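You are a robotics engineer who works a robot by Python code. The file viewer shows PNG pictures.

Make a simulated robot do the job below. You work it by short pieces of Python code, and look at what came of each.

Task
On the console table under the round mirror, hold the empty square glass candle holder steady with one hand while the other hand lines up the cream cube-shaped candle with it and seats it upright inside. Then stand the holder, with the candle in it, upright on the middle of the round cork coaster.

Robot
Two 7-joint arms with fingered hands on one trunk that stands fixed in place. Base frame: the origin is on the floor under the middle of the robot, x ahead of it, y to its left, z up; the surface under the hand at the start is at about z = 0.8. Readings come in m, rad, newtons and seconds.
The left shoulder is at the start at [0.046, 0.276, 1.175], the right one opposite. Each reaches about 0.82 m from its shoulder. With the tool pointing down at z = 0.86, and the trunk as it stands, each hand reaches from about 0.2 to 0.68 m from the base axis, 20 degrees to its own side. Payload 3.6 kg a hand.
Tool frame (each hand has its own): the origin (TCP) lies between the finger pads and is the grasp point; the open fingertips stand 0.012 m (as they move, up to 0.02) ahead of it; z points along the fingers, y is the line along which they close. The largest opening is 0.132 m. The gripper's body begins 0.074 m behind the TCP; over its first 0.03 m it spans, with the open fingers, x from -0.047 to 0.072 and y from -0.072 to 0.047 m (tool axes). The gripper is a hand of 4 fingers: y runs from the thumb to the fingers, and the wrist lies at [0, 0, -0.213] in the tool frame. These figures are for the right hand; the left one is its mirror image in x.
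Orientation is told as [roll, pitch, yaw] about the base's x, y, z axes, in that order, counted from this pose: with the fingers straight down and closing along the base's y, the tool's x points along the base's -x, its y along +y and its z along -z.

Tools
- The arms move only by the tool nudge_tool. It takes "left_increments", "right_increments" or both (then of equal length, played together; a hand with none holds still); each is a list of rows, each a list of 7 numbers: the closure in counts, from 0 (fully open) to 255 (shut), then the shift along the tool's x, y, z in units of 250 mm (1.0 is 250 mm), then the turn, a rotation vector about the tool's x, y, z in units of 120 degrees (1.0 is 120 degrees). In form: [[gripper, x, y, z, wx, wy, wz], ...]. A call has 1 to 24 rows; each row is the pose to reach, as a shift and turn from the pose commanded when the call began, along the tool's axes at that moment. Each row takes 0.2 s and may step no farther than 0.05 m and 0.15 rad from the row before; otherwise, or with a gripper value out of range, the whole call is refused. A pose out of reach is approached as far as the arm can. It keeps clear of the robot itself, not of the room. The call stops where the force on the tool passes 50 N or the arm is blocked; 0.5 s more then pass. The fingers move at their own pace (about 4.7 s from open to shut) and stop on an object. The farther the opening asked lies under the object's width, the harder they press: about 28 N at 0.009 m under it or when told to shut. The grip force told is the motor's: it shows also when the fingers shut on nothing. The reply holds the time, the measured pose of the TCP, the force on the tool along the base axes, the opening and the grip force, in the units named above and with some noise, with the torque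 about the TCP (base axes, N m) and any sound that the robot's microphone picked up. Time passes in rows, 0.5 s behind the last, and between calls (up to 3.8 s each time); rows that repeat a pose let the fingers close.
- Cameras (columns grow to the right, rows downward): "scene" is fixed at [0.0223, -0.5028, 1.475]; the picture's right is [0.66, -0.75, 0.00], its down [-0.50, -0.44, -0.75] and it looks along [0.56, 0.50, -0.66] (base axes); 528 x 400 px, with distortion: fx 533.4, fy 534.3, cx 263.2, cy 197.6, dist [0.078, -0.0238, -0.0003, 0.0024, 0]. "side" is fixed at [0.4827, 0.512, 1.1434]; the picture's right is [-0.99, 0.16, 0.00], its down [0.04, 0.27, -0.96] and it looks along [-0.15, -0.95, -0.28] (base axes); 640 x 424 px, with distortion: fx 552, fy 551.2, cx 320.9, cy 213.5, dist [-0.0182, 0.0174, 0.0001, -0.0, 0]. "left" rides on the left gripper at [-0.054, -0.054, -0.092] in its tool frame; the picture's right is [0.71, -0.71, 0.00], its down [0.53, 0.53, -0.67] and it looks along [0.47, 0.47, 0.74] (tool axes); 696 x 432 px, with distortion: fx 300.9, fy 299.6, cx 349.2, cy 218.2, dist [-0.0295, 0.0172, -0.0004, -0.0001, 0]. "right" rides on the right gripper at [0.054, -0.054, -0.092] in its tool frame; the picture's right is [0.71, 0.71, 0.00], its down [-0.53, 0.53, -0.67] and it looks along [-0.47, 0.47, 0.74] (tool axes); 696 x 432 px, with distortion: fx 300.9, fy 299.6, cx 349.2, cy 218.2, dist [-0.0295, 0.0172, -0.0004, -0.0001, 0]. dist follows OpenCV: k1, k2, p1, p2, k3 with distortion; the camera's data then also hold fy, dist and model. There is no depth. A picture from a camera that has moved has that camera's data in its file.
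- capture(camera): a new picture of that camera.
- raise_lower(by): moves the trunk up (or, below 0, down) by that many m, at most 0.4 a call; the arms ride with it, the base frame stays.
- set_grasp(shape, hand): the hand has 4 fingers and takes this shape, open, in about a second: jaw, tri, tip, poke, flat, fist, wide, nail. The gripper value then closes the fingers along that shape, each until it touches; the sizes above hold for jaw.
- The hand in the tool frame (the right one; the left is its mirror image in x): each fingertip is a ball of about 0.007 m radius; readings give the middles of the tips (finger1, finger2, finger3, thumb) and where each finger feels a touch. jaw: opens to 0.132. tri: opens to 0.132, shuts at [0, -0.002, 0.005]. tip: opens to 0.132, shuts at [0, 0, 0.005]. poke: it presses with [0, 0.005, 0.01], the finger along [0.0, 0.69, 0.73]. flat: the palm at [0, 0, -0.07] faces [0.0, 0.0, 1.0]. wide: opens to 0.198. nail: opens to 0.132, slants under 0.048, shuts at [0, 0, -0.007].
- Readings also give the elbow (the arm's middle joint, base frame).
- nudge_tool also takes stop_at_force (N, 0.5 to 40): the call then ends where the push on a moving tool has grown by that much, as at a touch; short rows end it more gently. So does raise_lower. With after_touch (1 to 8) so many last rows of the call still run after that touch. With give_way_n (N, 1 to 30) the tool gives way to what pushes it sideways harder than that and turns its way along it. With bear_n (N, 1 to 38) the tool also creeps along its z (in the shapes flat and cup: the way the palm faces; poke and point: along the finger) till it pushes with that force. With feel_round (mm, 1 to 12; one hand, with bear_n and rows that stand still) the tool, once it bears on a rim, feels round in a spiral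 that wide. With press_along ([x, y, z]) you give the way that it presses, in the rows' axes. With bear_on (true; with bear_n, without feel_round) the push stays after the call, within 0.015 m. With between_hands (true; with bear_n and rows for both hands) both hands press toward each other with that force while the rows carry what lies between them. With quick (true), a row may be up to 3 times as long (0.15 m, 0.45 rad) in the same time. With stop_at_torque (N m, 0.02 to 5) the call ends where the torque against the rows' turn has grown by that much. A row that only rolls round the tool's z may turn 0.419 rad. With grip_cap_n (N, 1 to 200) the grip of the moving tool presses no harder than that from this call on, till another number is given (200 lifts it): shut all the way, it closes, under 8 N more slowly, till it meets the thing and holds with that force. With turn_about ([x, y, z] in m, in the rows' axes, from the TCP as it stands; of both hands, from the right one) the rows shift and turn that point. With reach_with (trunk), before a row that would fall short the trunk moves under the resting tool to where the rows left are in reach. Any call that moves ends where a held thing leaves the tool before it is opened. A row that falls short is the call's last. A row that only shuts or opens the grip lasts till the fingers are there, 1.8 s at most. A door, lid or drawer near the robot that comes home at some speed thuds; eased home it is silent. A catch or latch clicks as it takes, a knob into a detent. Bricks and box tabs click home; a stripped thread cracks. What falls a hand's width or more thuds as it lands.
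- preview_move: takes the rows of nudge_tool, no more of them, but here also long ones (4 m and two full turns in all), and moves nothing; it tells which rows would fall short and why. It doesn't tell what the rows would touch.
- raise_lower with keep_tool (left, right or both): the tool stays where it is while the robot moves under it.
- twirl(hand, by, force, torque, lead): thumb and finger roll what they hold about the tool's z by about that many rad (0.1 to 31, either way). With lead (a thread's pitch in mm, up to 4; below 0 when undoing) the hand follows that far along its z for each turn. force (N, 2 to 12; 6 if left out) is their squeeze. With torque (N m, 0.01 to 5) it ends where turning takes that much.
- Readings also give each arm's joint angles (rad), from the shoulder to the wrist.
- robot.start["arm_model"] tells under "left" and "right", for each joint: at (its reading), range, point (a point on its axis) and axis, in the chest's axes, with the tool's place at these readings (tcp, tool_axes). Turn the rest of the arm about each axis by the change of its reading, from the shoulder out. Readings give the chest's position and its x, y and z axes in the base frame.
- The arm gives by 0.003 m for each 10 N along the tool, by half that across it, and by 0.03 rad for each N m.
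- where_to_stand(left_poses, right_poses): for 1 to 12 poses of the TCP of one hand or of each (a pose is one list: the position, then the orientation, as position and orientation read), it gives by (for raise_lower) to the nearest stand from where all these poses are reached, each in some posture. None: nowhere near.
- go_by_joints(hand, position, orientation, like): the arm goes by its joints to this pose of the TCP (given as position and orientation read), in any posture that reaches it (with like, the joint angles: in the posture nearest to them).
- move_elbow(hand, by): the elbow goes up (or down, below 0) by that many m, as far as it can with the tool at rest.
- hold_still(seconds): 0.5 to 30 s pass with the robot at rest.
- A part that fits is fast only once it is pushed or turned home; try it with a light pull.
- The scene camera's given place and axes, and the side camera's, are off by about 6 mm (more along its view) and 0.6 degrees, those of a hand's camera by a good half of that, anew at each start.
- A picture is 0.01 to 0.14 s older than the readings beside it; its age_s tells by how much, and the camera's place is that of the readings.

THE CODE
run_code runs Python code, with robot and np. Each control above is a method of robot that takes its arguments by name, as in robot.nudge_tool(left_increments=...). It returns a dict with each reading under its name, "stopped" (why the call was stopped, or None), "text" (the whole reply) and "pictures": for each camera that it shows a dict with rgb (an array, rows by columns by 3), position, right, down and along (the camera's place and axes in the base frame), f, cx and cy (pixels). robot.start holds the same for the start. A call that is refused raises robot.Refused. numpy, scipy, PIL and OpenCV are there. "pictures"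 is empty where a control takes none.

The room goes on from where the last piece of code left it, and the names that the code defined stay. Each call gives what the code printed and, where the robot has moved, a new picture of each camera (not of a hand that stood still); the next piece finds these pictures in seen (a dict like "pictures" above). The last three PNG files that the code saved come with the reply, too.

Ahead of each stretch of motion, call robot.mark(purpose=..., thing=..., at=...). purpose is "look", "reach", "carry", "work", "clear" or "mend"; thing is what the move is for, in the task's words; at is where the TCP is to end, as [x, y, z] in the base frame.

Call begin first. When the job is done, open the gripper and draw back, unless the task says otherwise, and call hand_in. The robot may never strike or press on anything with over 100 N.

Request:
begin()

```text
The code runs in /workdir/runs/start0.
time: 0.0
left_position: [0.4161, 0.0427, 1.0686]
left_orientation: [0.0, 0.0, -0.001]
left_contact_force: [-0.2, -0.4, -0.4]
left_torque: [0.02, 0.01, -0.03]
left_opening: 0.1319
left_finger_force: 0.0
left_shape: jaw
left_fingertips: [[-0.0729, -0.0001, 0.0048], [-0.0002, 0.073, 0.005], [0.0733, 0.0003, 0.0048], [-0.0003, -0.0728, 0.005]]
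left_joint angles: [1.728, 0.604, -1.176, 1.655, -1.351, 1.691, -0.138]
left_elbow: [0.3495, 0.319, 1.2442]
right_position: [0.4315, -0.3987, 1.1021]
right_orientation: [0.0, 0.001, -0.001]
right_contact_force: [0.8, -0.3, -0.2]
right_torque: [-0.03, 0.0, -0.04]
right_opening: 0.1316
right_finger_force: 0.1
right_shape: jaw
right_fingertips: [[0.0725, -0.0004, 0.0049], [-0.0002, 0.0724, 0.0049], [-0.072, -0.0001, 0.0038], [0.0004, -0.0725, 0.0053]]
right_joint angles: [1.189, 1.365, -0.648, 1.742, -1.415, 1.974, 2.258]
right_elbow: [0.2099, -0.5434, 1.199]
trunk travel left (down, up): [-0.429, 0.247]
chest position: [0.0063, 0.0007, 1.1519]
chest axes: [[0.9996, -0.0004, -0.0281], [0.0004, 1.0, 0.0], [0.0281, -0.0001, 0.9996]]
at 0 s; pictures: scene, right, left, side
```

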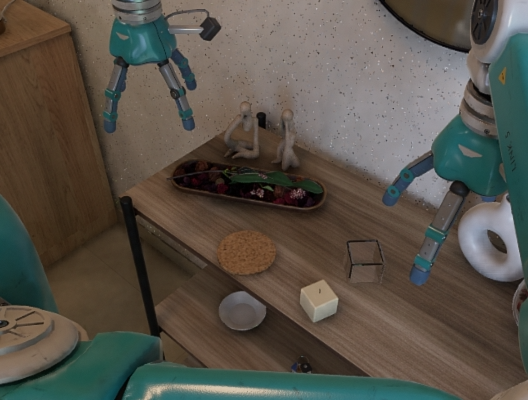

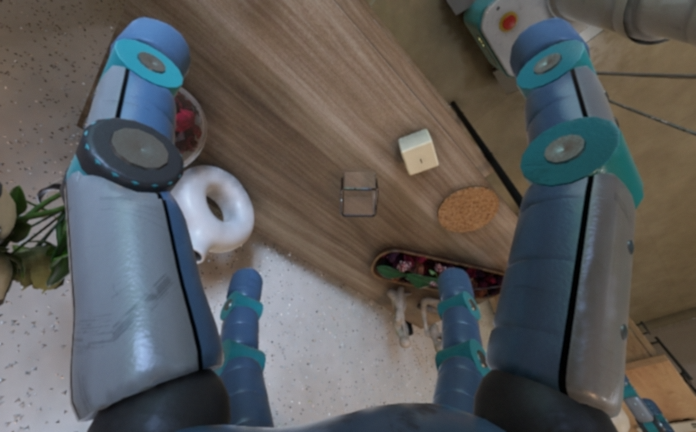

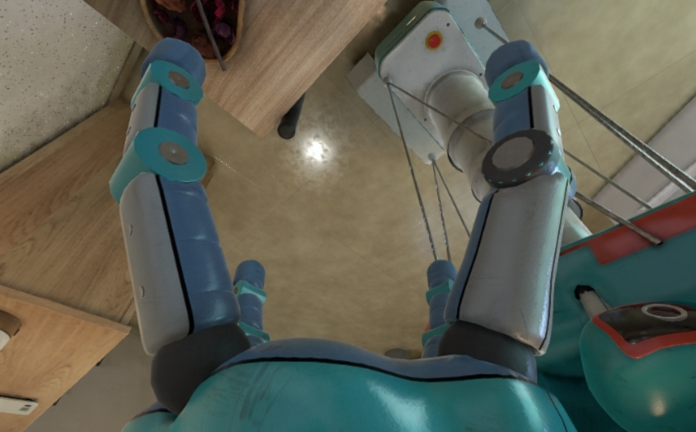

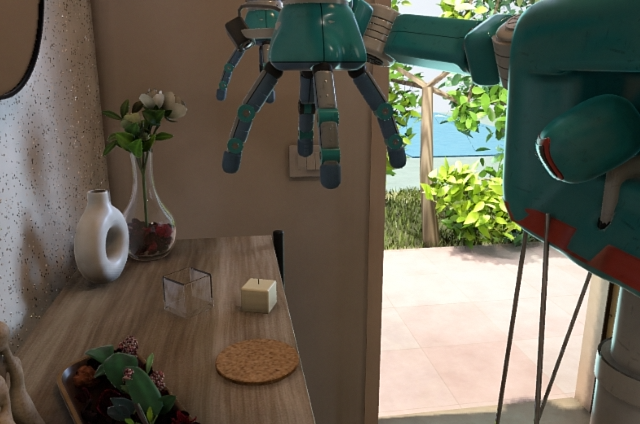

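```python
import numpy as np, cv2
from PIL import Image
S=robot.start
print(S.keys())
for k,p in S['pictures'].items():
    print(k,{a:(b if a!='rgb' else b.shape) for a,b in p.items()})
print(S['arm_model'])
def crop(p,box,sc,name):
    im=Image.fromarray(p['rgb']).crop(box); im=im.resize((im.width*sc,im.height*sc),Image.BICUBIC); im.save(name)
P=S['pictures']
crop(P['scene'],(280,220,410,340),8,'a.png')
crop(P['side'],(150,255,310,395),7,'b.png')
crop(P['right'],(325,115,455,235),8,'c.png')
```

```text
dict_keys(['stopped', 'text', 'time', 'left_position', 'left_orientation', 'left_contact_force', 'left_torque', 'left_opening', 'left_finger_force', 'left_shape', 'left_fingertips', 'left_joint angles', 'left_elbow', 'right_position', 'right_orientation', 'right_contact_force', 'right_torque', 'right_opening', 'right_finger_force', 'right_shape', 'right_fingertips', 'right_joint angles', 'right_elbow', 'trunk travel left (down, up)', 'chest position', 'chest axes', 'pictures', 'arm_model'])
scene {'position': array([ 0.0223, -0.5028,  1.475 ]), 'right': array([ 0.6629, -0.7487,  0.    ]), 'down': array([-0.4976, -0.4406, -0.7471]), 'along': array([ 0.5594,  0.4953, -0.6647]), 'f': 533.4, 'cx': 263.2, 'cy': 197.6, 'fy': 534.3, 'dist': array([ 0.078 , -0.0238, -0.0003,  0.0024,  0.    ]), 'model': 'radial', 'age_s': 0.095, 'rgb': (400, 528, 3)}
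right {'position': array([ 0.3772, -0.4535,  1.1912]), 'right': array([-7.063e-01,  7.079e-01,  3.000e-04]), 'down': array([0.5267, 0.5252, 0.6685]), 'along': array([ 0.4731,  0.4723, -0.7438]), 'f': 300.9, 'cx': 349.2, 'cy': 218.2, 'fy': 299.6, 'dist': array([-0.0295,  0.0172, -0.0004, -0.0001,  0.    ]), 'model': 'radial', 'age_s': 0.093, 'rgb': (432, 696, 3)}
left {'position': array([ 0.4712, -0.0095,  1.1616]), 'right': array([-0.7078, -0.7063,  0.0015]), 'down': array([-0.5246,  0.5272,  0.6685]), 'along': array([-0.4729,  0.4724, -0.7438]), 'f': 300.9, 'cx': 349.2, 'cy': 218.2, 'fy': 299.6, 'dist': array([-0.0295,  0.0172, -0.0004, -0.0001,  0.    ]), 'model': 'radial', 'age_s': 0.123, 'rgb': (432, 696, 3)}
side {'position': array([0.4827, 0.512 , 1.1434]), 'right': array([-0.9877,  0.1563,  0.    ]), 'down': array([ 0.0432,  0.2732, -0.961 ]), 'along': array([-0.1502, -0.9492, -0.2766]), 'f': 552.0, 'cx': 320.9, 'cy': 213.5, 'fy': 551.2, 'dist': array([-0.0182,  0.0174,  0.0001, -0.    ,  0.    ]), 'model': 'radial', 'age_s': 0.093, 'rgb': (424, 640, 3)}
{'left': {'at': [1.7277, 0.60388, -1.1767, 1.65492, -1.35141, 1.6907, -0.13788], 'range': [[-1.15192, 2.96706], [-0.40143, 2.56563], [-2.56563, 2.56563], [0.03491, 2.51327], [-2.86234, 2.86234], [-2.00713, 2.00713], [-3.00197, 3.00197]], 'point': [[0.0189, 0.2146, 0.0015], [0.0387, 0.2758, 0.0237], [0.1269, 0.2984, 0.0454], [0.3389, 0.3231, 0.1002], [0.3791, 0.2371, 0.1187], [0.4051, 0.0445, 0.1428], [0.4066, 0.0445, 0.0879]], 'axis': [[0.0003, -0.9554, -0.2955], [-0.1572, -0.2918, 0.9435], [-0.9422, -0.2418, -0.2318], [0.2587, -0.0858, -0.9621], [-0.1329, 0.9834, -0.1235], [0.9901, 0.1373, 0.0278], [-0.028, 0.0, 0.9996]], 'slides': [False, False, False, False, False, False, False], 'tcp': [0.4111, 0.0445, -0.07],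 'tool_axes': [[-0.9996, 0.0002, -0.028], [0.0002, 1.0, 0.0], [0.028, 0.0, -0.9996]]}, 'right': {'at': [1.18805, 1.36555, -0.64787, 1.74166, -1.41529, 1.97344, 2.25915], 'range': [[-1.15192, 2.96706], [-0.40143, 2.56563], [-2.56563, 2.56563], [0.03491, 2.51327], [-2.86234, 2.86234], [-2.00713, 2.00713], [-3.00197, 3.00197]], 'point': [[0.0189, -0.2145, 0.0015], [0.0375, -0.2788, 0.0135], [0.0796, -0.3621, 0.0216], [0.2005, -0.5435, 0.0531], [0.2818, -0.5131, 0.0957], [0.4188, -0.3987, 0.1763], [0.4204, -0.3987, 0.1213]], 'axis': [[-0.0003, -0.9553, 0.2956], [-0.3726, -0.2742, -0.8866], [0.4489, -0.8894, 0.0864], [-0.4227, -0.1262, 0.8974], [0.6995, 0.5841, 0.4116], [-0.6347, 0.7726, -0.0178], [0.028, 0.0, -0.9996]], 'slides': [False, False, False, False, False, False, False], 'tcp': [0.4248, -0.3987, -0.0365], 'tool_axes': [[-0.9996, 0.0004, -0.028], [0.0004, 1.0, 0.0], [0.028, 0.0, -0.9996]]}}
at 0 s; pictures: a.png, b.png, c.png
```

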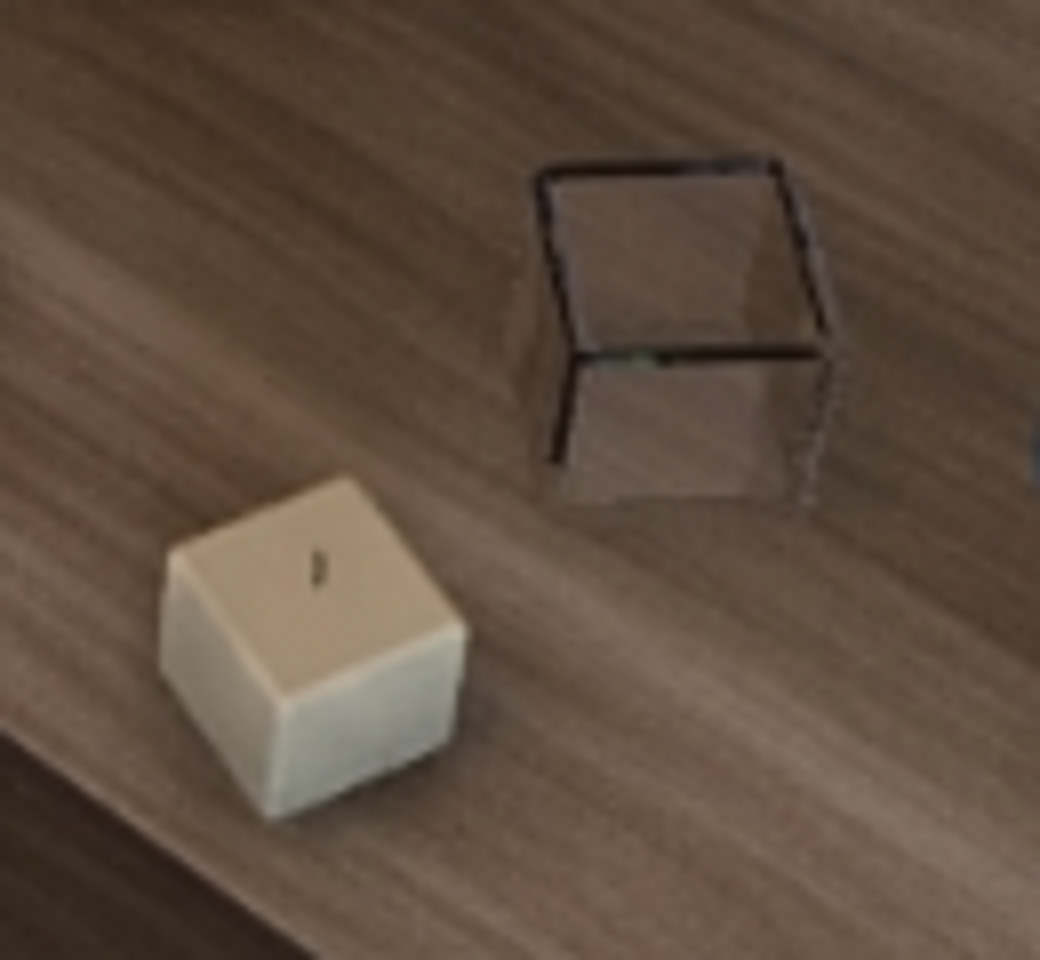

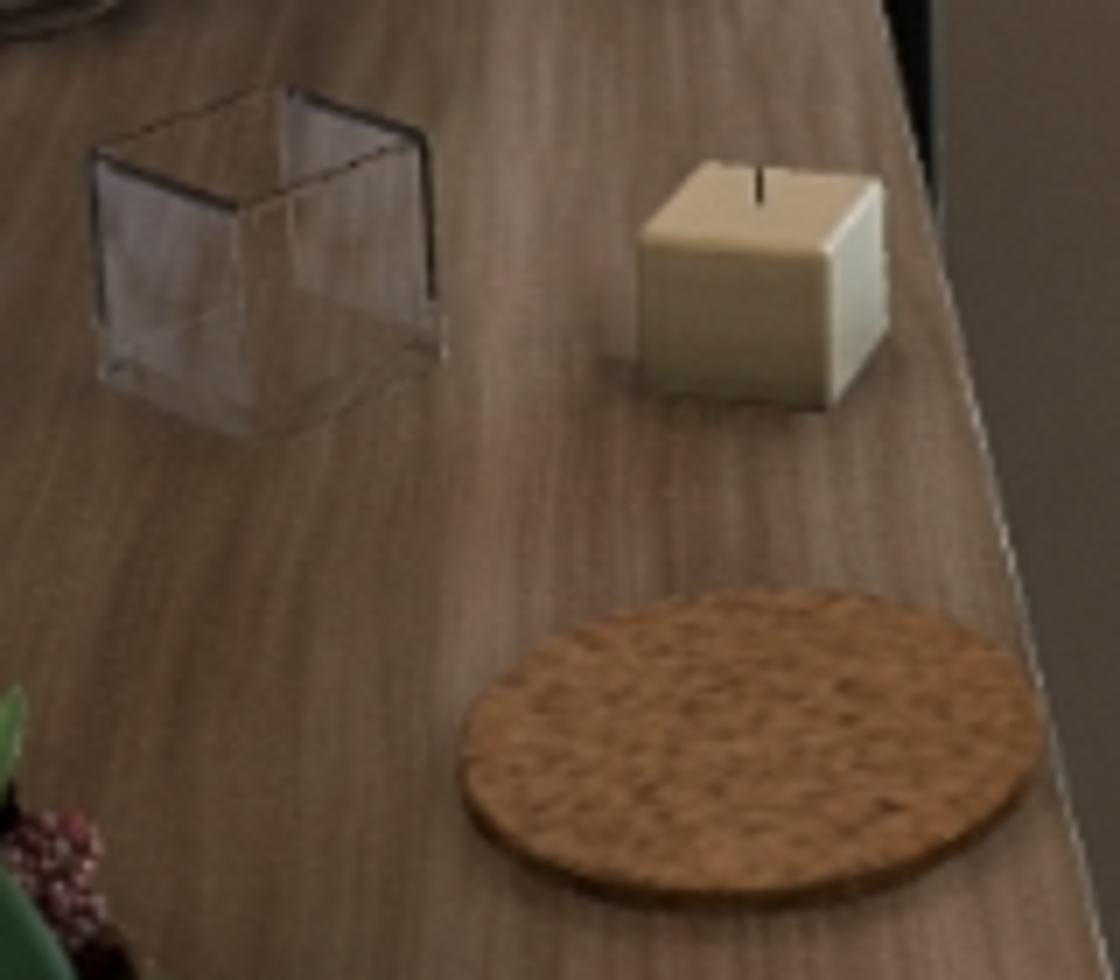

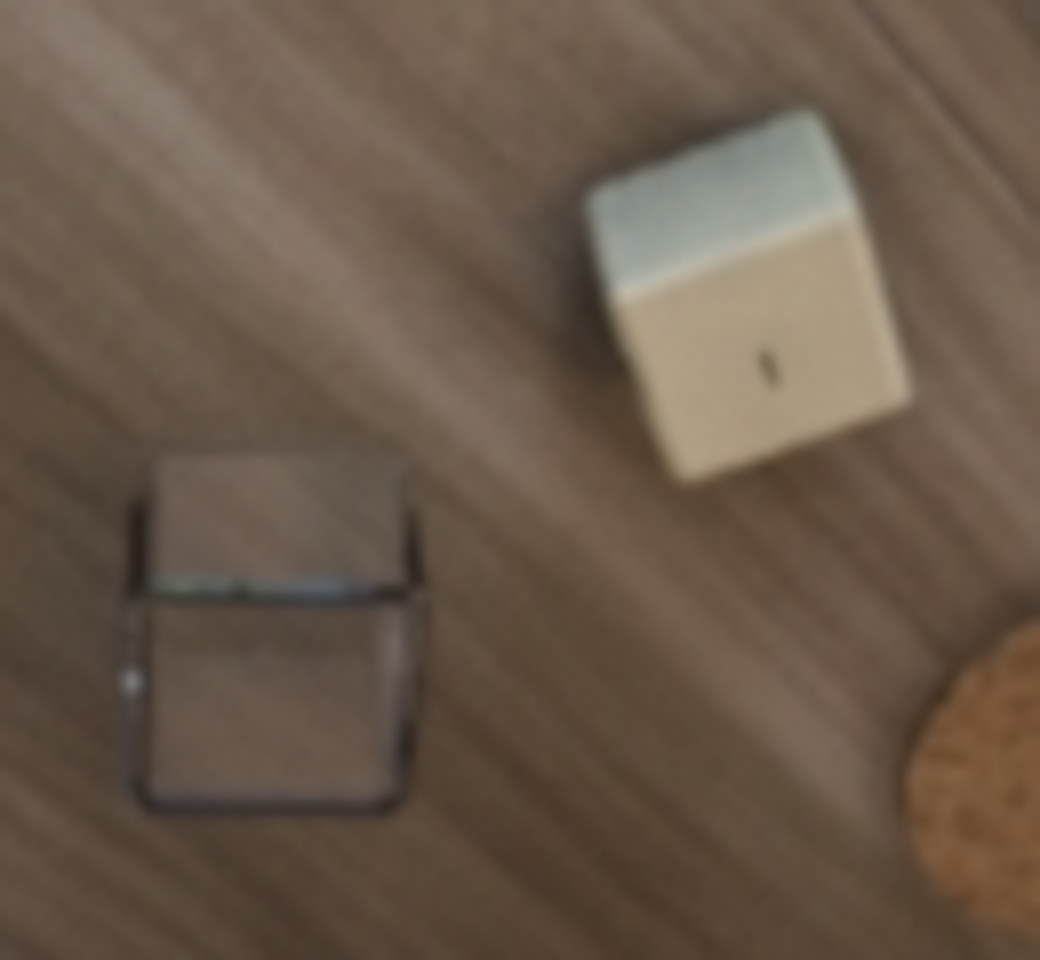

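```python
from scipy.spatial.transform import Rotation as Rot
from scipy.optimize import least_squares
def Kmat(p): return np.array([[p['f'],0,p['cx']],[0,p['fy'],p['cy']],[0,0,1.]])
def Rc(p): return np.array([p['right'],p['down'],p['along']])
def ray(p,uv):
    n=cv2.undistortPoints(np.array([[uv]],float),Kmat(p),np.array(p['dist'],float))[0,0]
    d=Rc(p).T@np.array([n[0],n[1],1]); return np.array(p['position']),d/np.linalg.norm(d)
def proj(p,X):
    X=np.atleast_2d(X).astype(float); c=(X-p['position'])@Rc(p).T
    return cv2.projectPoints(c,np.zeros(3),np.zeros(3),Kmat(p),np.array(p['dist'],float))[0][:,0]
def onz(p,uv,z):
    o,d=ray(p,uv); return o+d*(z-o[2])/d[2]
def tri(obs):
    A=np.zeros((3,3));b=np.zeros(3)
    for p,uv in obs:
        o,d=ray(p,uv);M=np.eye(3)-np.outer(d,d);A+=M;b+=M@o
    X=np.linalg.solve(A,b)
    return X,[np.round(proj(p,X)[0]-uv,1) for p,uv in obs]
def uc(box,sc): return lambda u,v:np.array([box[0]+(u+.5)/sc-.5,box[1]+(v+.5)/sc-.5])
a=uc((280,220),8);b=uc((150,255),7);c=uc((325,115),8)
sc,sd,rt=P['scene'],P['side'],P['right']
np.set_printoptions(precision=4,suppress=True,linewidth=160)
pts={
'c_wick':[(sc,a(318,583)),(sd,b(760,203)),(rt,c(762,352))],
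'c_near':[(sc,a(283,703)),(sd,b(882,178)),(rt,c(855,213))],
'c_left':[(sc,a(170,553)),(sd,b(828,250)),(rt,c(912,400))],
'c_far':[(sc,a(347,477)),(sd,b(640,238)),(rt,c(683,487))],
'c_right':[(sc,a(468,627)),(sd,b(708,162)),(rt,c(617,300))],
'cb_near':[(sc,a(271,820)),(sd,b(889,327)),(rt,c(815,105))],
'cb_left':[(sc,a(160,665)),(sd,b(828,409))],
'cb_right':[(sc,a(449,742)),(rt,c(587,195))],
'h_near':[(sc,a(578,358)),(sd,b(425,135)),(rt,c(420,595))],
'h_left':[(sc,a(540,173)),(sd,b(237,210)),(rt,c(400,805))],
'h_far':[(sc,a(778,163)),(sd,b(93,153)),(rt,c(135,805))],
'h_right':[(sc,a(833,353)),(sd,b(285,88)),(rt,c(135,598))],
'hb_near':[(sc,a(553,505)),(sd,b(440,358)),(rt,c(408,458))],
'hb_right':[(sc,a(806,500)),(rt,c(150,455))],
}
for k,o in pts.items(): print(k,*tri(o))
```

```text
c_wick [ 0.4597 -0.2294  0.8271] [array([0.2, 1.7]), array([-1.9, -0.4]), array([1.8, 0.5])]
c_near [ 0.4335 -0.2403  0.8264] [array([-0.2,  1.6]), array([-1.7, -0.5]), array([1.3, 0.5])]
c_left [ 0.447  -0.2033  0.827 ] [array([0. , 1.3]), array([-1.7, -0.4]), array([1.3, 0.4])]
c_far [ 0.4853 -0.2172  0.8265] [array([0.2, 1.1]), array([-2.6, -0.6]), array([ 2.1, -0.5])]
c_right [ 0.4704 -0.2556  0.8265] [array([-0.2,  1.5]), array([-2.5, -0.7]), array([ 2. , -0.2])]
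cb_near [ 0.4324 -0.2416  0.7916] [array([0.1, 2. ]), array([-1.5, -0.4]), array([1.3, 1.1])]
cb_left [ 0.4469 -0.2016  0.793 ] [array([-0.7,  0.6]), array([-0.9, -0.4])]
cb_right [ 0.474  -0.2546  0.7871] [array([0.7, 1.3]), array([0.6, 1.4])]
h_near [ 0.5279 -0.241   0.8421] [array([0.9, 1.5]), array([-2.5, -0.7]), array([ 2.7, -0.2])]
h_left [ 0.5633 -0.2071  0.8428] [array([0.6, 1.3]), array([-2.9, -1. ]), array([ 2.5, -0.5])]
h_far [ 0.5965 -0.243   0.8435] [array([1.2, 1.9]), array([-4.2, -1.9]), array([ 3.9, -1.1])]
h_right [ 0.5612 -0.2772  0.8422] [array([0.8, 1.7]), array([-4.4, -1.8]), array([ 4.1, -1.6])]
hb_near [ 0.5287 -0.2389  0.794 ] [array([0. , 1.9]), array([-3.4, -1.2]), array([ 2.3, -0.3])]
hb_right [ 0.5693 -0.274   0.7902] [array([0.4, 0.8]), array([0.4, 0.8])]
at 0 s; pictures: none, as the robot has not moved
```

```python
def cap(cam,n=6):
    ims=[]
    for i in range(n):
        r=robot.capture(camera=cam); p=r['pictures'][cam]; ims.append(p['rgb'].astype(float))
    p=dict(p); p['rgb']=np.clip(np.mean(ims,0),0,255).round().astype(np.uint8); p['t']=r.get('time'); return p
A={k:cap(k,4) for k in ['scene','side','right','left']}
print([A[k]['t'] for k in A])
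def crop(p,box,sc,name,g=1.0):
    im=Image.fromarray((255*(p['rgb']/255.)**g).astype(np.uint8)).crop(box); im=im.resize((im.width*sc,im.height*sc),Image.BICUBIC); im.save(name)
crop(A['side'],(200,0,430,200),5,'a.png',0.6)
crop(A['scene'],(80,0,240,145),7,'b.png',0.7)
crop(A['scene'],(360,60,528,310),5,'c.png',0.7)
```

```text
[None, None, None, None]
at 0 s; pictures: a.png, b.png, c.png
```

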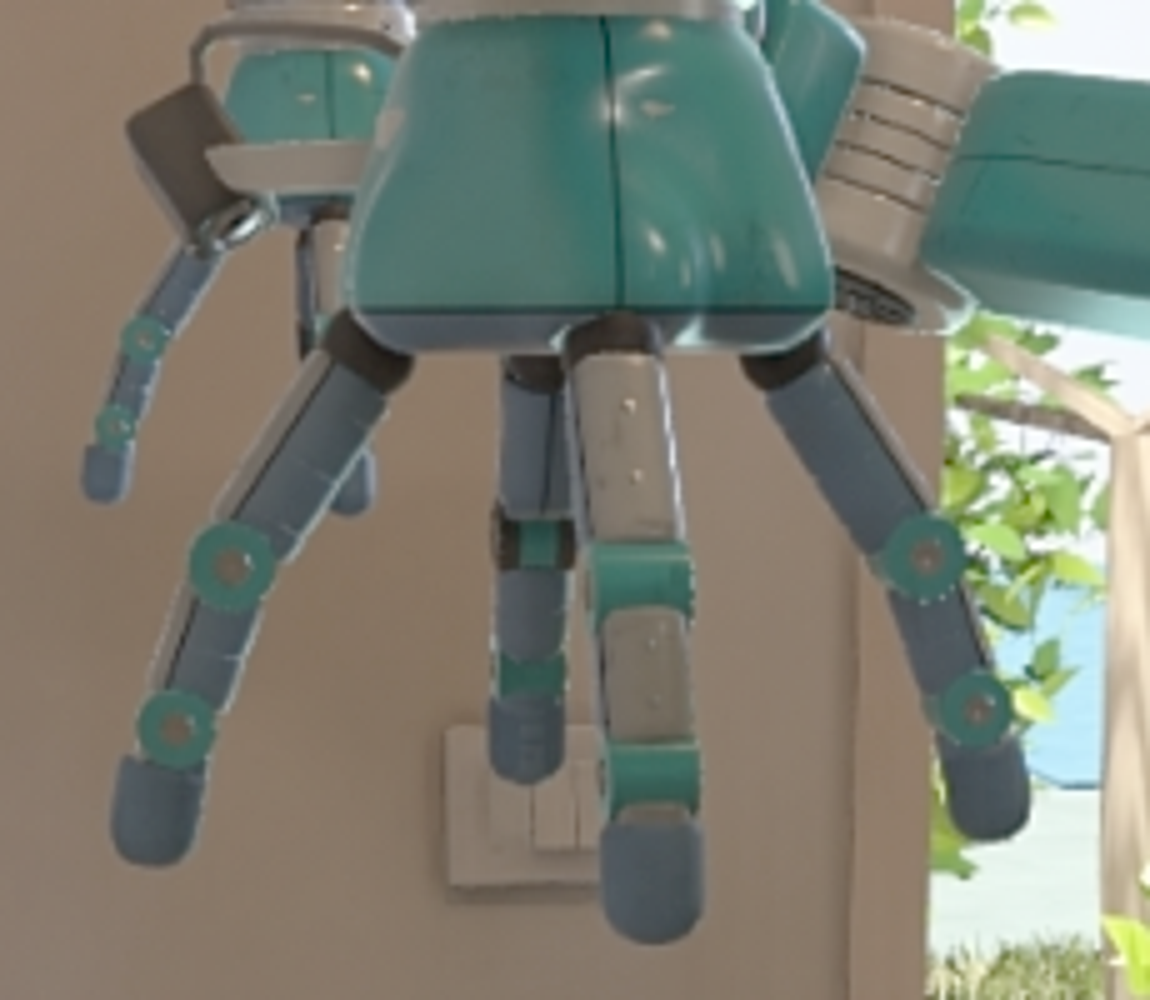

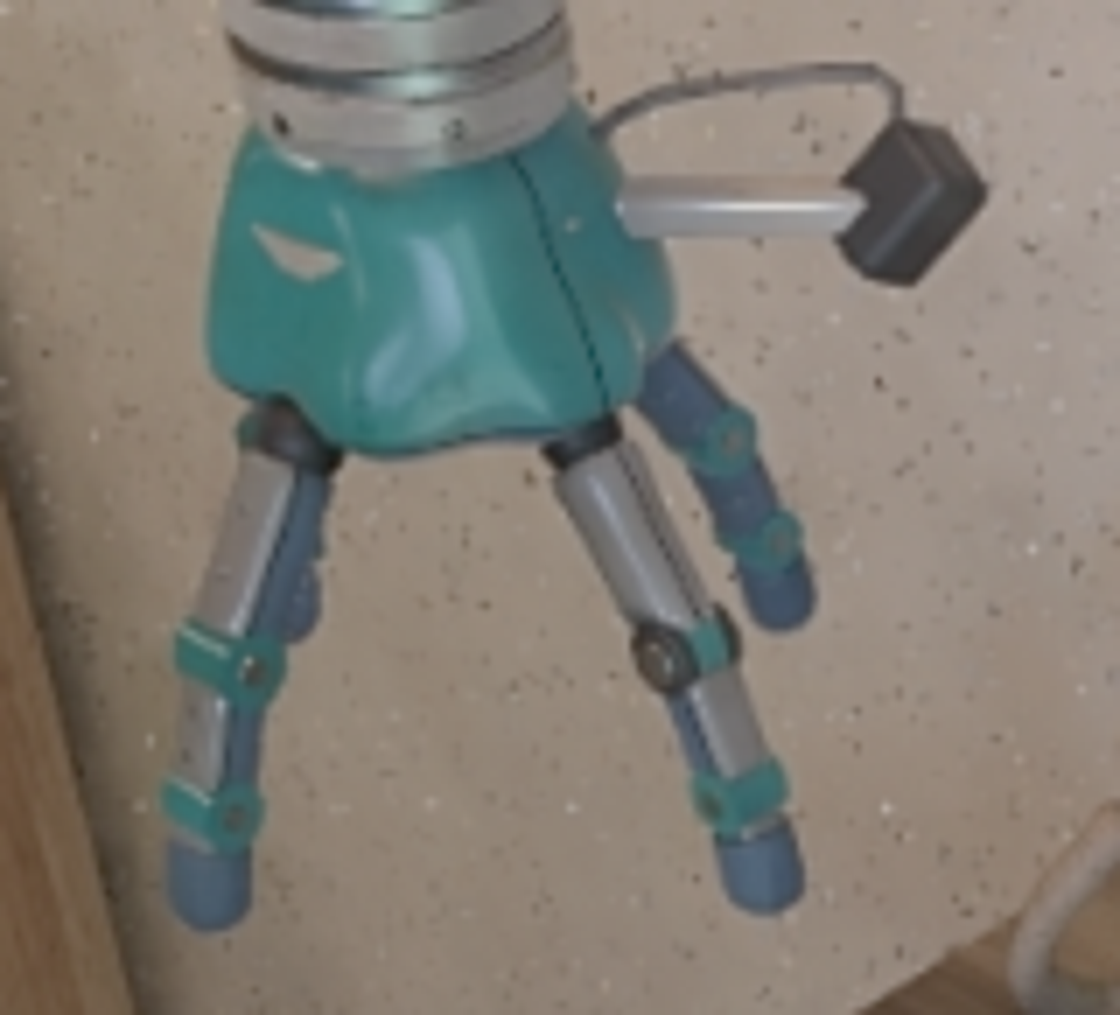

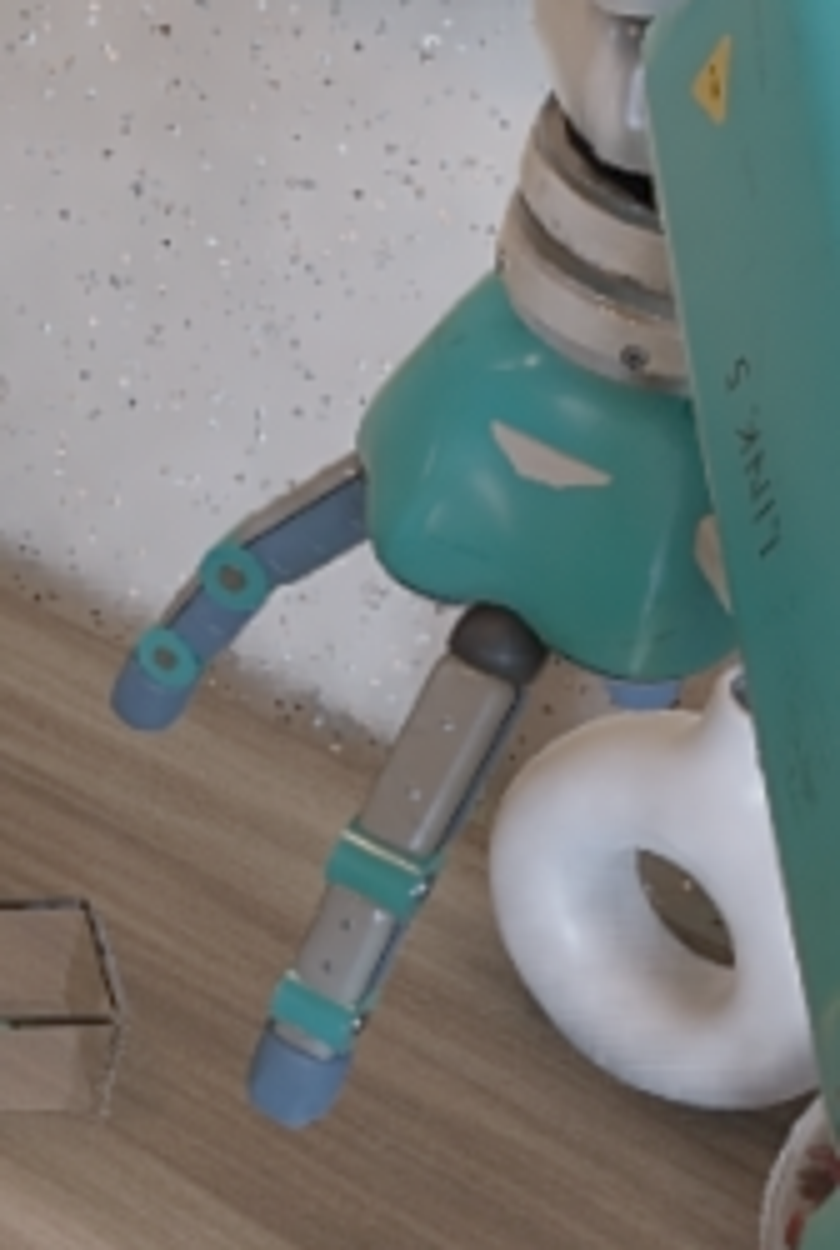

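```python
def adj(p,d):
    q=dict(p); R=Rot.from_rotvec(d[3:6]).as_matrix()
    q['position']=np.array(p['position'])+d[:3]
    for k in ['right','down','along']: q[k]=R@np.array(p[k])
    return q
L0=np.array([0.4165,0.0438,1.069]);R0=np.array([0.4313,-0.399,1.101])
s5=uc((200,0),5);s7=uc((80,0),7);s8=uc((360,60),5)
t=lambda T,x,y:T+np.array([x*.073,y*.073,-.005])
known=[('side',s5(153,825),t(L0,1,0)),('side',s5(988,800),t(L0,-1,0)),('side',s5(653,893),t(L0,0,1)),('side',s5(527,748),t(L0,0,-1)),
('side',s5(103,482),t(R0,1,0)),('side',s5(350,492),t(R0,0,1)),
('scene',s7(208,890),t(L0,-1,0)),('scene',s7(765,872),t(L0,0,-1)),('scene',s7(781,597),t(L0,1,0)),('scene',s7(287,610),t(L0,0,1)),
('scene',s8(148,695),t(R0,0,1)),('scene',s8(295,1082),t(R0,-1,0))]
for k,uv,X in known: print(k,proj(P[k],X)[0]-uv)
nm={id(sc):'scene',id(sd):'side',id(rt):'right'}
def corner(cx,cy,yaw,w,z,i): 
    an=yaw+np.pi/4+i*np.pi/2; return np.array([cx+w/2**.5*np.cos(an),cy+w/2**.5*np.sin(an),z])
idx={'far':-1,'left':0,'near':1,'right':2}
def model(x):
    c_=x[18:23];h_=x[23:28];zt=x[28];M={}
    for k in pts:
        pre,n=k.split('_')
        if n=='wick': M[k]=np.array([c_[0],c_[1],c_[4]]);continue
        o=c_ if pre[0]=='c' else h_
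        M[k]=corner(o[0],o[1],o[2],o[3],zt if len(pre)==2 else o[4],idx[n])
    return M
def res(x):
    C={k:adj(P[k],x[6*i:6*i+6]) for i,k in enumerate(['scene','side','right'])};r=[]
    for i,s in enumerate([1,1,.6]): r+=list(x[6*i:6*i+3]/(.005*s))+list(x[6*i+3:6*i+6]/(.008*s))
    for k,uv,X in known: r+=list((proj(C[k],X)[0]-uv)/1.2)
    M=model(x)
    for k,o in pts.items():
        for p,uv in o: r+=list((proj(C[nm[id(p)]],M[k])[0]-uv)/.6)
    return np.array(r)
x0=np.r_[np.zeros(18),.459,-.229,1.22,.04,.827,.562,-.242,.77,.05,.842,.79]
o=least_squares(res,x0);x=o.x
print(x[:18].reshape(3,6));print(x[18:],np.degrees(x[[20,25]]),np.sqrt(np.mean(o.fun**2)))
print(np.sqrt(np.diag(np.linalg.inv(o.jac.T@o.jac)))[18:])
CAL={k:x[6*i:6*i+6] for i,k in enumerate(['scene','side','right'])}
C={k:adj(A[k] if k!='right' else P[k],CAL[k]) for k in CAL}
zt=x[28]
def topview(p,z,x0=.3,x1=.85,y0=-.65,y1=.25,s=1200):
    X,Y=np.meshgrid(np.linspace(x1,x0,int((x1-x0)*s)),np.linspace(y1,y0,int((y1-y0)*s)),indexing='ij')
    uv=proj(p,np.c_[X.ravel(),Y.ravel(),np.full(X.size,z)]).astype(np.float32).reshape(*X.shape,2)
    im=cv2.remap(p['rgb'],uv[...,0],uv[...,1],cv2.INTER_CUBIC)
    return (255*(im/255.)**.7).astype(np.uint8)
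for k,n in [('scene','a.png'),('right','b.png')]:
    im=topview(C[k],zt)
    for xx in np.arange(.3,.86,.1): cv2.line(im,(0,int((.85-xx)*1200)),(2000,int((.85-xx)*1200)),(255,255,0),1);cv2.putText(im,'%.1f'%xx,(0,int((.85-xx)*1200)),0,.5,(255,255,0))
    for yy in np.arange(-.6,.25,.1): cv2.line(im,(int((.25-yy)*1200),0),(int((.25-yy)*1200),2000),(255,255,0),1);cv2.putText(im,'%.1f'%yy,(int((.25-yy)*1200),15),0,.5,(255,255,0))
    Image.fromarray(im).save(n)
```

```text
side [ -4.0007 -11.8333]
side [ -3.4934 -11.2409]
side [ -4.3969 -11.4466]
side [ -3.5212 -10.8446]
side [-2.4776 -9.8619]
side [-2.884  -9.6973]
scene [8.5021 1.3668]
scene [5.9307 1.5753]
scene [5.9411 1.9873]
scene [6.871  1.9529]
scene [5.0617 0.6305]
scene [ 3.6737 -1.3255]
[[ 0.006   0.0033 -0.0013 -0.0064  0.0029 -0.0082]
 [ 0.0023  0.0001  0.0032 -0.0132  0.0076  0.0027]
 [ 0.0003  0.0023 -0.0038 -0.0003  0.0018 -0.0028]]
[ 0.4577 -0.238   1.1982  0.0398  0.8371  0.5604 -0.2493  0.7558  0.0482  0.8508  0.8031] [68.6491 43.3016] 0.7696859885191435
[0.0011 0.0011 0.0084 0.0004 0.0013 0.0013 0.0013 0.0082 0.0004 0.0013 0.0015]
at 0 s; pictures: a.png, b.png
```

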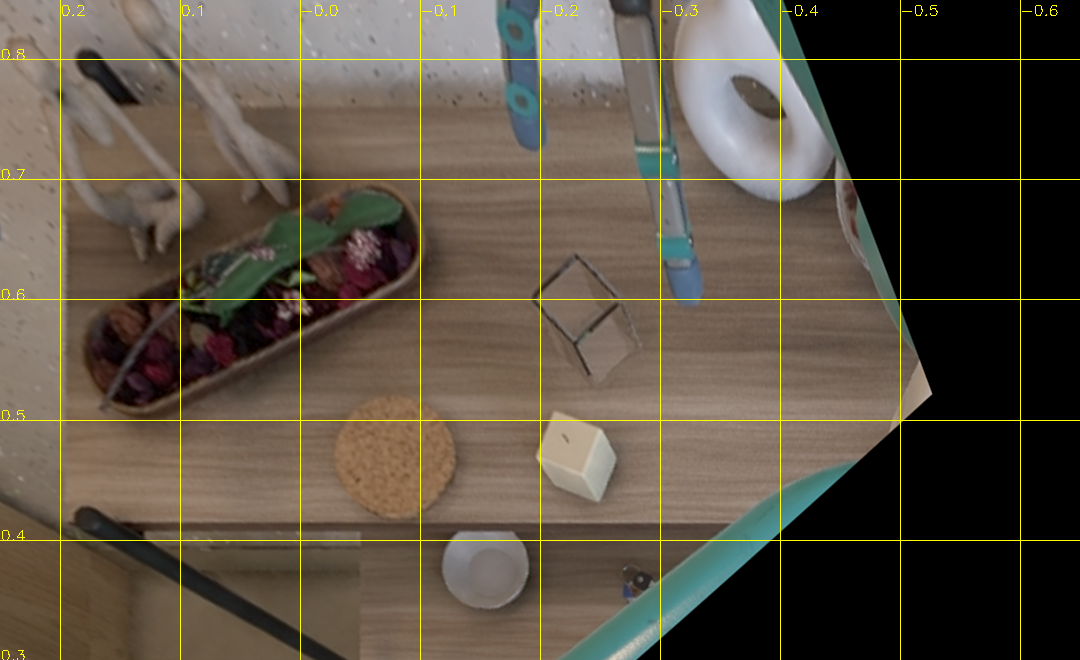

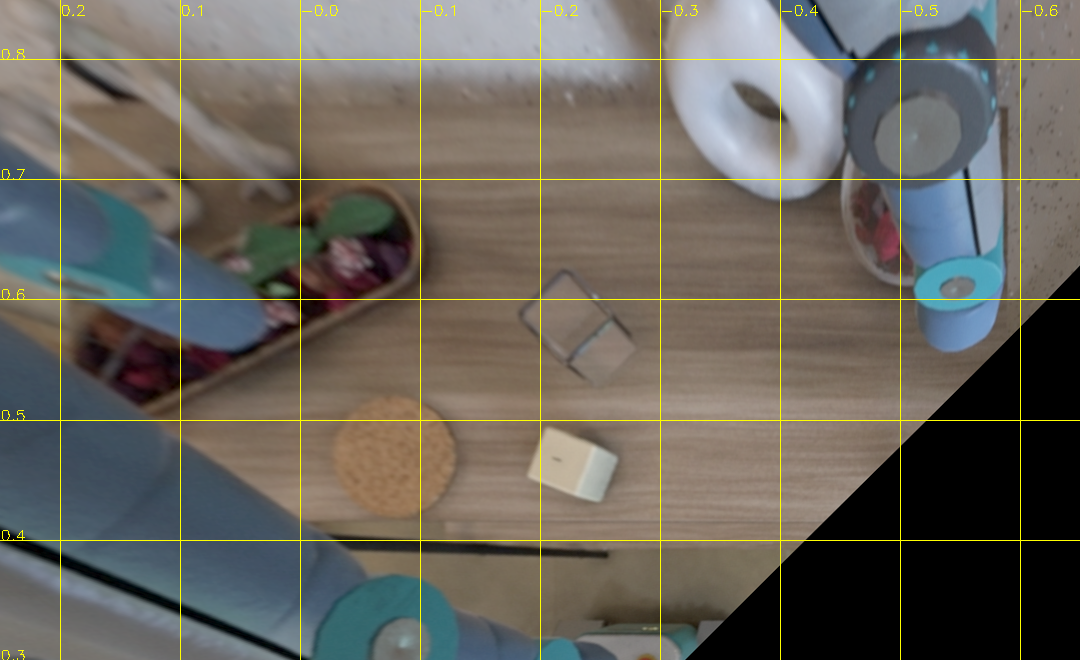

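```python
D0=np.diag([-1.,1,-1])
def o2R(o): return Rot.from_euler('xyz',o).as_matrix()@D0
def R2o(R): return Rot.from_matrix(R@D0).as_euler('xyz')
def Rdown(deg): return o2R([0,0,np.radians(deg)])
def Rleft(hyaw,phi):
    s=np.array([np.cos(hyaw-np.pi/2),np.sin(hyaw-np.pi/2),0]);ph=np.radians(phi)
    z=s*np.cos(ph)-np.array([0,0,1])*np.sin(ph); dn=-(s*np.sin(ph)+np.array([0,0,1])*np.cos(ph)); w=np.cross(z,dn)
    return np.c_[(dn+w)/2**.5,(w-dn)/2**.5,z]
H=np.array([.5604,-.2493,.801]);hy=np.radians(43.3)
def leftpose(H,hy,phi,s,h,ztip=.009):
    R=Rleft(hy,phi); sv=np.array([np.cos(hy-np.pi/2),np.sin(hy-np.pi/2),0])
    return H+sv*s+[0,0,h]-R@np.array([.033/2**.5,-.033/2**.5,ztip]),R
def FK(hand,q,rd=S):
    m=S['arm_model'][hand];T=np.eye(4);Ps=[]
    for i in range(7):
        p=np.array(m['point'][i]);Ps.append(T[:3,:3]@p+T[:3,3])
        R=Rot.from_rotvec(np.array(m['axis'][i])*(q[i]-m['at'][i])).as_matrix();G=np.eye(4);G[:3,:3]=R;G[:3,3]=p-R@p;T=T@G
    Rch=np.array(rd['chest axes']).T;pc=np.array(rd['chest position'])
    return pc+Rch@(T[:3,:3]@m['tcp']+T[:3,3]),Rch@T[:3,:3]@np.array(m['tool_axes']).T,pc+np.array(Ps)@Rch.T
def IK(hand,p,R,q0,w=.003):
    rg=np.array(S['arm_model'][hand]['range'])
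    def f(q):
        a,b,_=FK(hand,q);return np.r_[a-p,.3*Rot.from_matrix(b@R.T).as_rotvec(),w*(q-q0)]
    o=least_squares(f,np.clip(q0,rg[:,0]+.01,rg[:,1]-.01),bounds=(rg[:,0],rg[:,1]));return o.x,np.linalg.norm(o.fun[:6])
for h in ['left','right']: print(FK(h,S[h+'_joint angles'])[:2])
for phi in [0,8,15]:
    p,R=leftpose(H,hy,phi,-.008,.028)
    q,e=IK('left',p,R,np.array(S['left_joint angles']))
    print(phi,p,R2o(R),q,e,FK('left',q)[2][3]); print(robot.where_to_stand(left_poses=[list(p)+list(R2o(R))])['text'])
for p,y in [([.458,-.238,.84],68.6),([.56,-.249,.87],43.3),([.59,-.28,.95],43.3),([.467,-.08,.85],43.3),([.467,-.08,.85],70)]:
    q,e=IK('right',np.array(p),Rdown(y),np.array(S['right_joint angles']));print(p,q,e,FK('right',q)[2][3],robot.where_to_stand(right_poses=[p+[0,0,np.radians(y)]])['text'])
```

```text
(array([0.4152, 0.045 , 1.0707]), array([[-1.    ,  0.001 , -0.    ],
       [ 0.001 ,  1.    , -0.0003],
       [ 0.    , -0.0004, -1.    ]]))
(array([ 0.4297, -0.3978,  1.1037]), array([[-1.    , -0.0015, -0.    ],
       [-0.0015,  1.    , -0.    ],
       [ 0.    , -0.0001, -1.    ]]))
0 [ 0.5487 -0.2369  0.862 ] [ 1.5708 -0.7854 -2.3859] [ 1.8925 -0.4014 -2.4838  0.9963 -2.8623  0.854   0.3674] 0.09604739189891391 [0.267  0.0553 1.1557]
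by: -0.4
8 [ 0.552  -0.2403  0.8629] [ 1.3746 -0.7757 -2.2476] [ 1.8371 -0.4014 -2.4732  0.8737 -2.8623  0.6698  0.2739] 0.07153118408354547 [0.2692 0.0591 1.1429]
by: -0.3
15 [ 0.5548 -0.2434  0.8632] [ 1.2086 -0.7519 -2.1326] [ 0.8344 -0.4014 -0.452   0.7163 -2.8623  0.1983 -2.5115] 0.010483359530919063 [0.2231 0.1196 0.9622]
by: -0.3
[0.458, -0.238, 0.84] [ 1.0037  0.8884 -1.055   1.7421 -1.8669  1.5376  1.3707] 4.670845419682027e-05 [ 0.2784 -0.4643  1.071 ] by: 0.0
[0.56, -0.249, 0.87] [ 1.1724  0.7266 -1.0312  1.2358 -1.8229  1.5639  1.5016] 8.587034100743395e-05 [ 0.3192 -0.4096  1.0921] by: -0.1
[0.59, -0.28, 0.95] [ 1.3128  0.7531 -0.9864  1.0791 -1.7606  1.6808  1.3615] 0.0001230102570170398 [ 0.3298 -0.4045  1.1367] by: 0.0
[0.467, -0.08, 0.85] [ 1.1833  0.4778 -1.1257  1.5068 -1.9076  1.6018  2.0073] 4.909478082475549e-05 [ 0.3348 -0.3376  1.0636] by: 0.0
[0.467, -0.08, 0.85] [ 1.2034  0.4875 -1.1556  1.5075 -1.8839  1.5783  1.5494] 6.10201763338207e-05 [ 0.3367 -0.3385  1.0697] by: 0.0
at 0 s; pictures: scene, side
```

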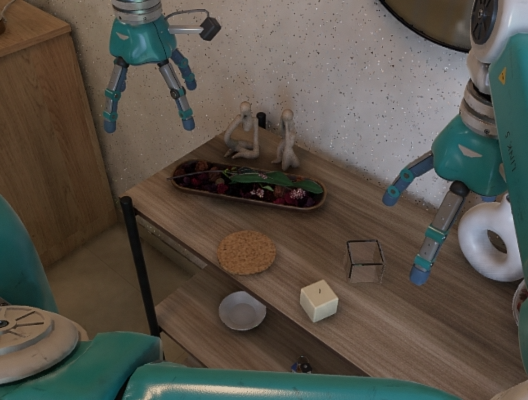

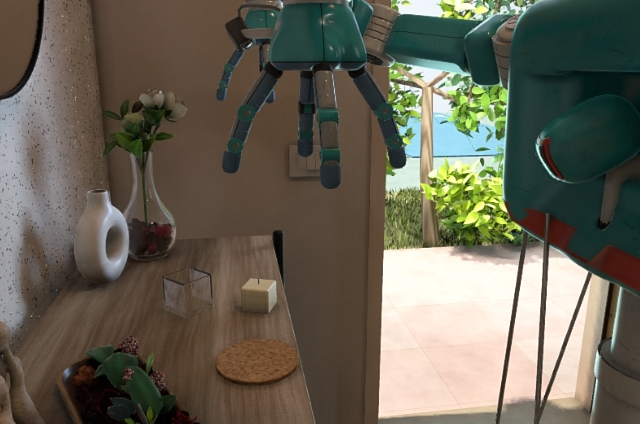

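```python
rng=np.random.default_rng(0)
def W(l=None,r=None):
    kw={}
    if l: kw['left_poses']=[list(map(float,p))+list(map(float,R2o(R))) for p,R in l]
    if r: kw['right_poses']=[list(map(float,p))+list(map(float,R2o(R))) for p,R in r]
    return robot.where_to_stand(**kw)['text']
print('L candle',W(l=[([.458,-.238,.84],Rdown(-21))]),'L holder',W(l=[([.56,-.249,.87],Rdown(-46))]))
rp=[([.458,-.238,.84],Rdown(68.6)),([.56,-.249,.85],Rdown(43.3)),([.58,-.27,.95],Rdown(43.3)),([.467,-.08,.85],Rdown(43.3))]
for phi in [5,8,12,15,20,25,30,40]:
    lp=leftpose(H,hy,phi,-.01,.028)
    print(phi,W(l=[lp]),W(l=[lp],r=rp))
for dz in [0,-.1,-.2,-.3]:
  rd=dict(S);rd['chest position']=np.array(S['chest position'])+[0,0,dz]
  for phi in [8,20]:
    p,R=leftpose(H,hy,phi,-.01,.028);rg=np.array(S['arm_model']['left']['range']);best=[]
    for k in range(8):
        def f(q):
            a,b,_=FK('left',q,rd);return np.r_[a-p,.3*Rot.from_matrix(b@R.T).as_rotvec()]
        o=least_squares(f,rng.uniform(rg[:,0],rg[:,1])*.6+.02,bounds=(rg[:,0],rg[:,1]),max_nfev=60);best.append((round(np.linalg.norm(o.fun),4),o.x))
    best.sort(key=lambda t:t[0])
    for e,q in best[:2]: print(dz,phi,e,q,FK('left',q,rd)[2][3])
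```

```text
L candle by: None L holder by: None
5 by: -0.3 by: -0.3
8 by: -0.3 by: -0.3
12 by: -0.3 by: -0.3
15 by: -0.3 by: -0.3
20 by: -0.3 by: -0.3
25 by: -0.3 by: -0.2
30 by: -0.3 by: -0.2
40 by: None by: None
0 8 0.0 [ 0.7766 -0.4014 -0.5012  0.7139  2.795   0.0395 -1.8925] [0.2129 0.122  0.9514]
0 8 0.0 [ 0.8071 -0.36   -0.6179  0.7162  2.1797  0.0743 -1.1423] [0.2214 0.1291 0.9533]
0 20 0.0 [ 1.6396 -0.2723 -2.2688  0.7532 -0.1494 -0.4387 -2.8875] [0.2951 0.098  1.1092]
0 20 0.0 [ 1.0139 -0.2549 -0.9332  0.7544 -0.0509 -0.3395  1.5679] [0.2617 0.1395 0.9874]
-0.1 8 0.0 [ 1.0593 -0.0978 -1.0264  1.0983  2.8588  0.4563 -1.2158] [0.2884 0.1791 0.8955]
-0.1 8 0.0 [ 0.99   -0.1444 -0.915   1.0945 -0.2375 -0.4328  1.7276] [0.2744 0.1722 0.8806]
-0.1 20 0.0 [ 1.1821 -0.1065 -1.0092  1.0612  0.1859 -0.6056  1.5936] [0.3026 0.1668 0.9275]
-0.1 20 0.0 [ 1.8205 -0.0569 -1.9818  1.0646  0.1056 -0.4775  2.9946] [0.3228 0.1304 1.0852]
-0.2 8 0.0 [ 1.0622 -0.173  -0.7152  1.2565  0.0396 -0.6454  1.3618] [0.2845 0.1612 0.8018]
-0.2 8 0.0 [ 1.3705  0.0545 -1.1667  1.2698  0.0021 -0.6371  2.0592] [0.3357 0.1953 0.8841]
-0.2 20 0.0 [ 1.2788 -0.1076 -0.8075  1.1754  0.3273 -0.8154  1.3965] [0.3142 0.1603 0.8583]
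-0.2 20 0.0 [ 1.3477 -0.049  -0.9232  1.1788  0.3729 -0.7824  1.5238] [0.325  0.1694 0.8777]
-0.3 8 0.0 [ 1.6251  0.1451 -1.1752  1.3115  0.2839 -0.6943  2.0456] [0.349  0.1974 0.8687]
-0.3 8 0.0 [ 1.4626  0.049  -0.9398  1.3056  0.2639 -0.7511  1.7398] [0.3409 0.1865 0.8175]
-0.3 20 0.0 [ 1.4539 -0.117  -0.6376  1.1611  0.4432 -0.9686  1.2958] [0.3233 0.1448 0.8109]
-0.3 20 0.0 [ 1.3223 -0.3773 -0.2372  1.1521  0.1748 -1.0631  0.9486] [0.2811 0.0961 0.7711]
at 0 s; pictures: scene, side
```

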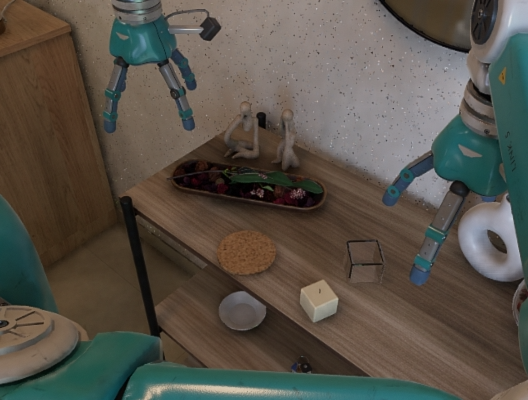

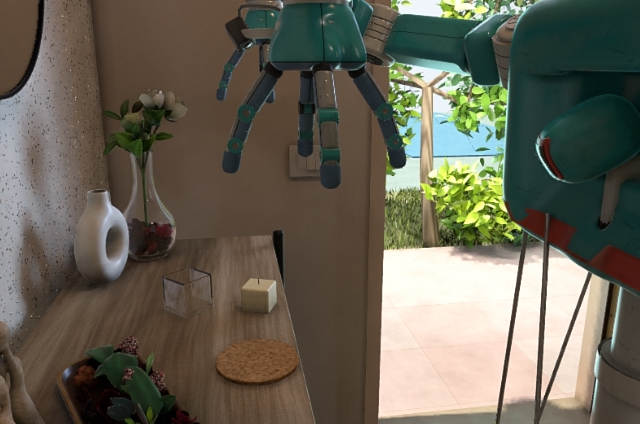

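```python
def row(g,p0,R0,p,R):
    return [float(g)]+list(map(float,R0.T@(np.array(p)-p0)/.25))+list(map(float,Rot.from_matrix(R0.T@R).as_rotvec()/np.radians(120)))
CMD={'left':[L0.copy(),Rdown(0)],'right':[R0.copy(),Rdown(0)]}
p,R=leftpose(H,hy,8,-.01,.028)
r=robot.preview_move(left_increments=[row(0,*CMD['left'],p+[0,0,.17],R)]);print(r['text'])
r=robot.preview_move(left_increments=[row(0,*CMD['left'],p,R)]);print(r['text'])
q0=np.array(S['left_joint angles'])
q1,e=IK('left',p+[0,0,.17],R,np.array([1.45,.05,-1.35,1.25,0,-.6,2.2]));print(q1,e,FK('left',q1)[2][3])
pf,Rf,_=FK('left',q0);rows=[]
for u in np.linspace(0,1,21)[1:]:
    a_,b_,_=FK('left',q0+(q1-q0)*u);rows.append(row(0,pf,Rf,a_,b_));print(round(u,2),a_-[0,0,.17],b_[:,2])
r=robot.preview_move(left_increments=rows);print(r['text'],r.keys())
```

```text
left hand would fall short: row 1 (row 1: joint 5 at its end (1 is at the shoulder); short by 0.043 m and 0.279 rad; another posture of the arm reaches the last pose; with reach_with the robot looks for a place from which the rows are in reach)
left fingertips at the last pose, as now bent (base frame): [[0.521, -0.283, 1.084], [0.596, -0.212, 1.084], [0.586, -0.201, 0.982], [0.511, -0.272, 0.982]]
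left hand would fall short: row 1 (row 1: the arm would meet the robot's body; short by 0.091 m and 0.489 rad; the last pose is in reach with the trunk moved by -0.05 m; with reach_with the robot looks for a place from which the rows are in reach)
left fingertips at the last pose, as now bent (base frame): [[0.52, -0.283, 0.914], [0.596, -0.212, 0.914], [0.586, -0.201, 0.812], [0.511, -0.272, 0.812]]
[ 1.3906  0.0587 -1.29    1.236  -0.1017 -0.6116  2.2595] 1.2012760639923917e-05 [0.3363 0.1945 1.087 ]
0.05 [0.4034 0.0133 0.8921] [-0.0731 -0.1182 -0.9903]
0.1 [ 0.3918 -0.018   0.8874] [-0.1436 -0.234  -0.9615]
0.15 [ 0.381  -0.0485  0.8863] [-0.2078 -0.3464 -0.9147]
0.2 [ 0.3719 -0.078   0.8886] [-0.2622 -0.4537 -0.8517]
0.25 [ 0.3651 -0.106   0.8938] [-0.3036 -0.5545 -0.7747]
0.3 [ 0.3611 -0.1324  0.9011] [-0.3296 -0.6476 -0.687 ]
0.35 [ 0.3604 -0.1569  0.91  ] [-0.3382 -0.7316 -0.5918]
0.4 [ 0.3632 -0.1793  0.9197] [-0.3284 -0.8056 -0.493 ]
0.45 [ 0.3695 -0.1993  0.9292] [-0.2997 -0.8686 -0.3945]
0.5 [ 0.3792 -0.2168  0.9379] [-0.2526 -0.9198 -0.3001]
0.55 [ 0.3922 -0.2316  0.945 ] [-0.1885 -0.9586 -0.2135]
0.6 [ 0.4079 -0.2436  0.9497] [-0.1092 -0.9844 -0.1381]
0.65 [ 0.4258 -0.2528  0.9515] [-0.0174 -0.9969 -0.0767]
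0.7 [ 0.4453 -0.2591  0.9499] [ 0.0838 -0.996  -0.0316]
0.75 [ 0.4655 -0.2625  0.9446] [ 0.1907 -0.9816 -0.0045]
0.8 [ 0.4858 -0.2631  0.9355] [ 0.2997 -0.954   0.0039]
0.85 [ 0.5052 -0.2609  0.9225] [ 0.4067 -0.9135 -0.0064]
0.9 [ 0.523  -0.256   0.9058] [ 0.508  -0.8607 -0.0348]
0.95 [ 0.5383 -0.2486  0.8858] [ 0.5999 -0.7961 -0.0798]
1.0 [ 0.5506 -0.2389  0.8629] [ 0.6791 -0.7207 -0.1392]
left hand would fall short: row 15 (row 15: the arm would meet the robot's body; short by 0.019 m and 5.358 rad; another posture of the arm reaches the last pose; with reach_with the robot looks for a place from which the rows are in reach)
left fingertips at the last pose, as now bent (base frame): [[0.522, -0.284, 1.082], [0.597, -0.213, 1.082], [0.587, -0.202, 0.98], [0.512, -0.273, 0.98]] dict_keys(['stopped', 'text', 'left hand would fall short', 'left fingertips at the last pose, as now bent (base frame)', 'pictures'])
at 0 s; pictures: scene, side
```

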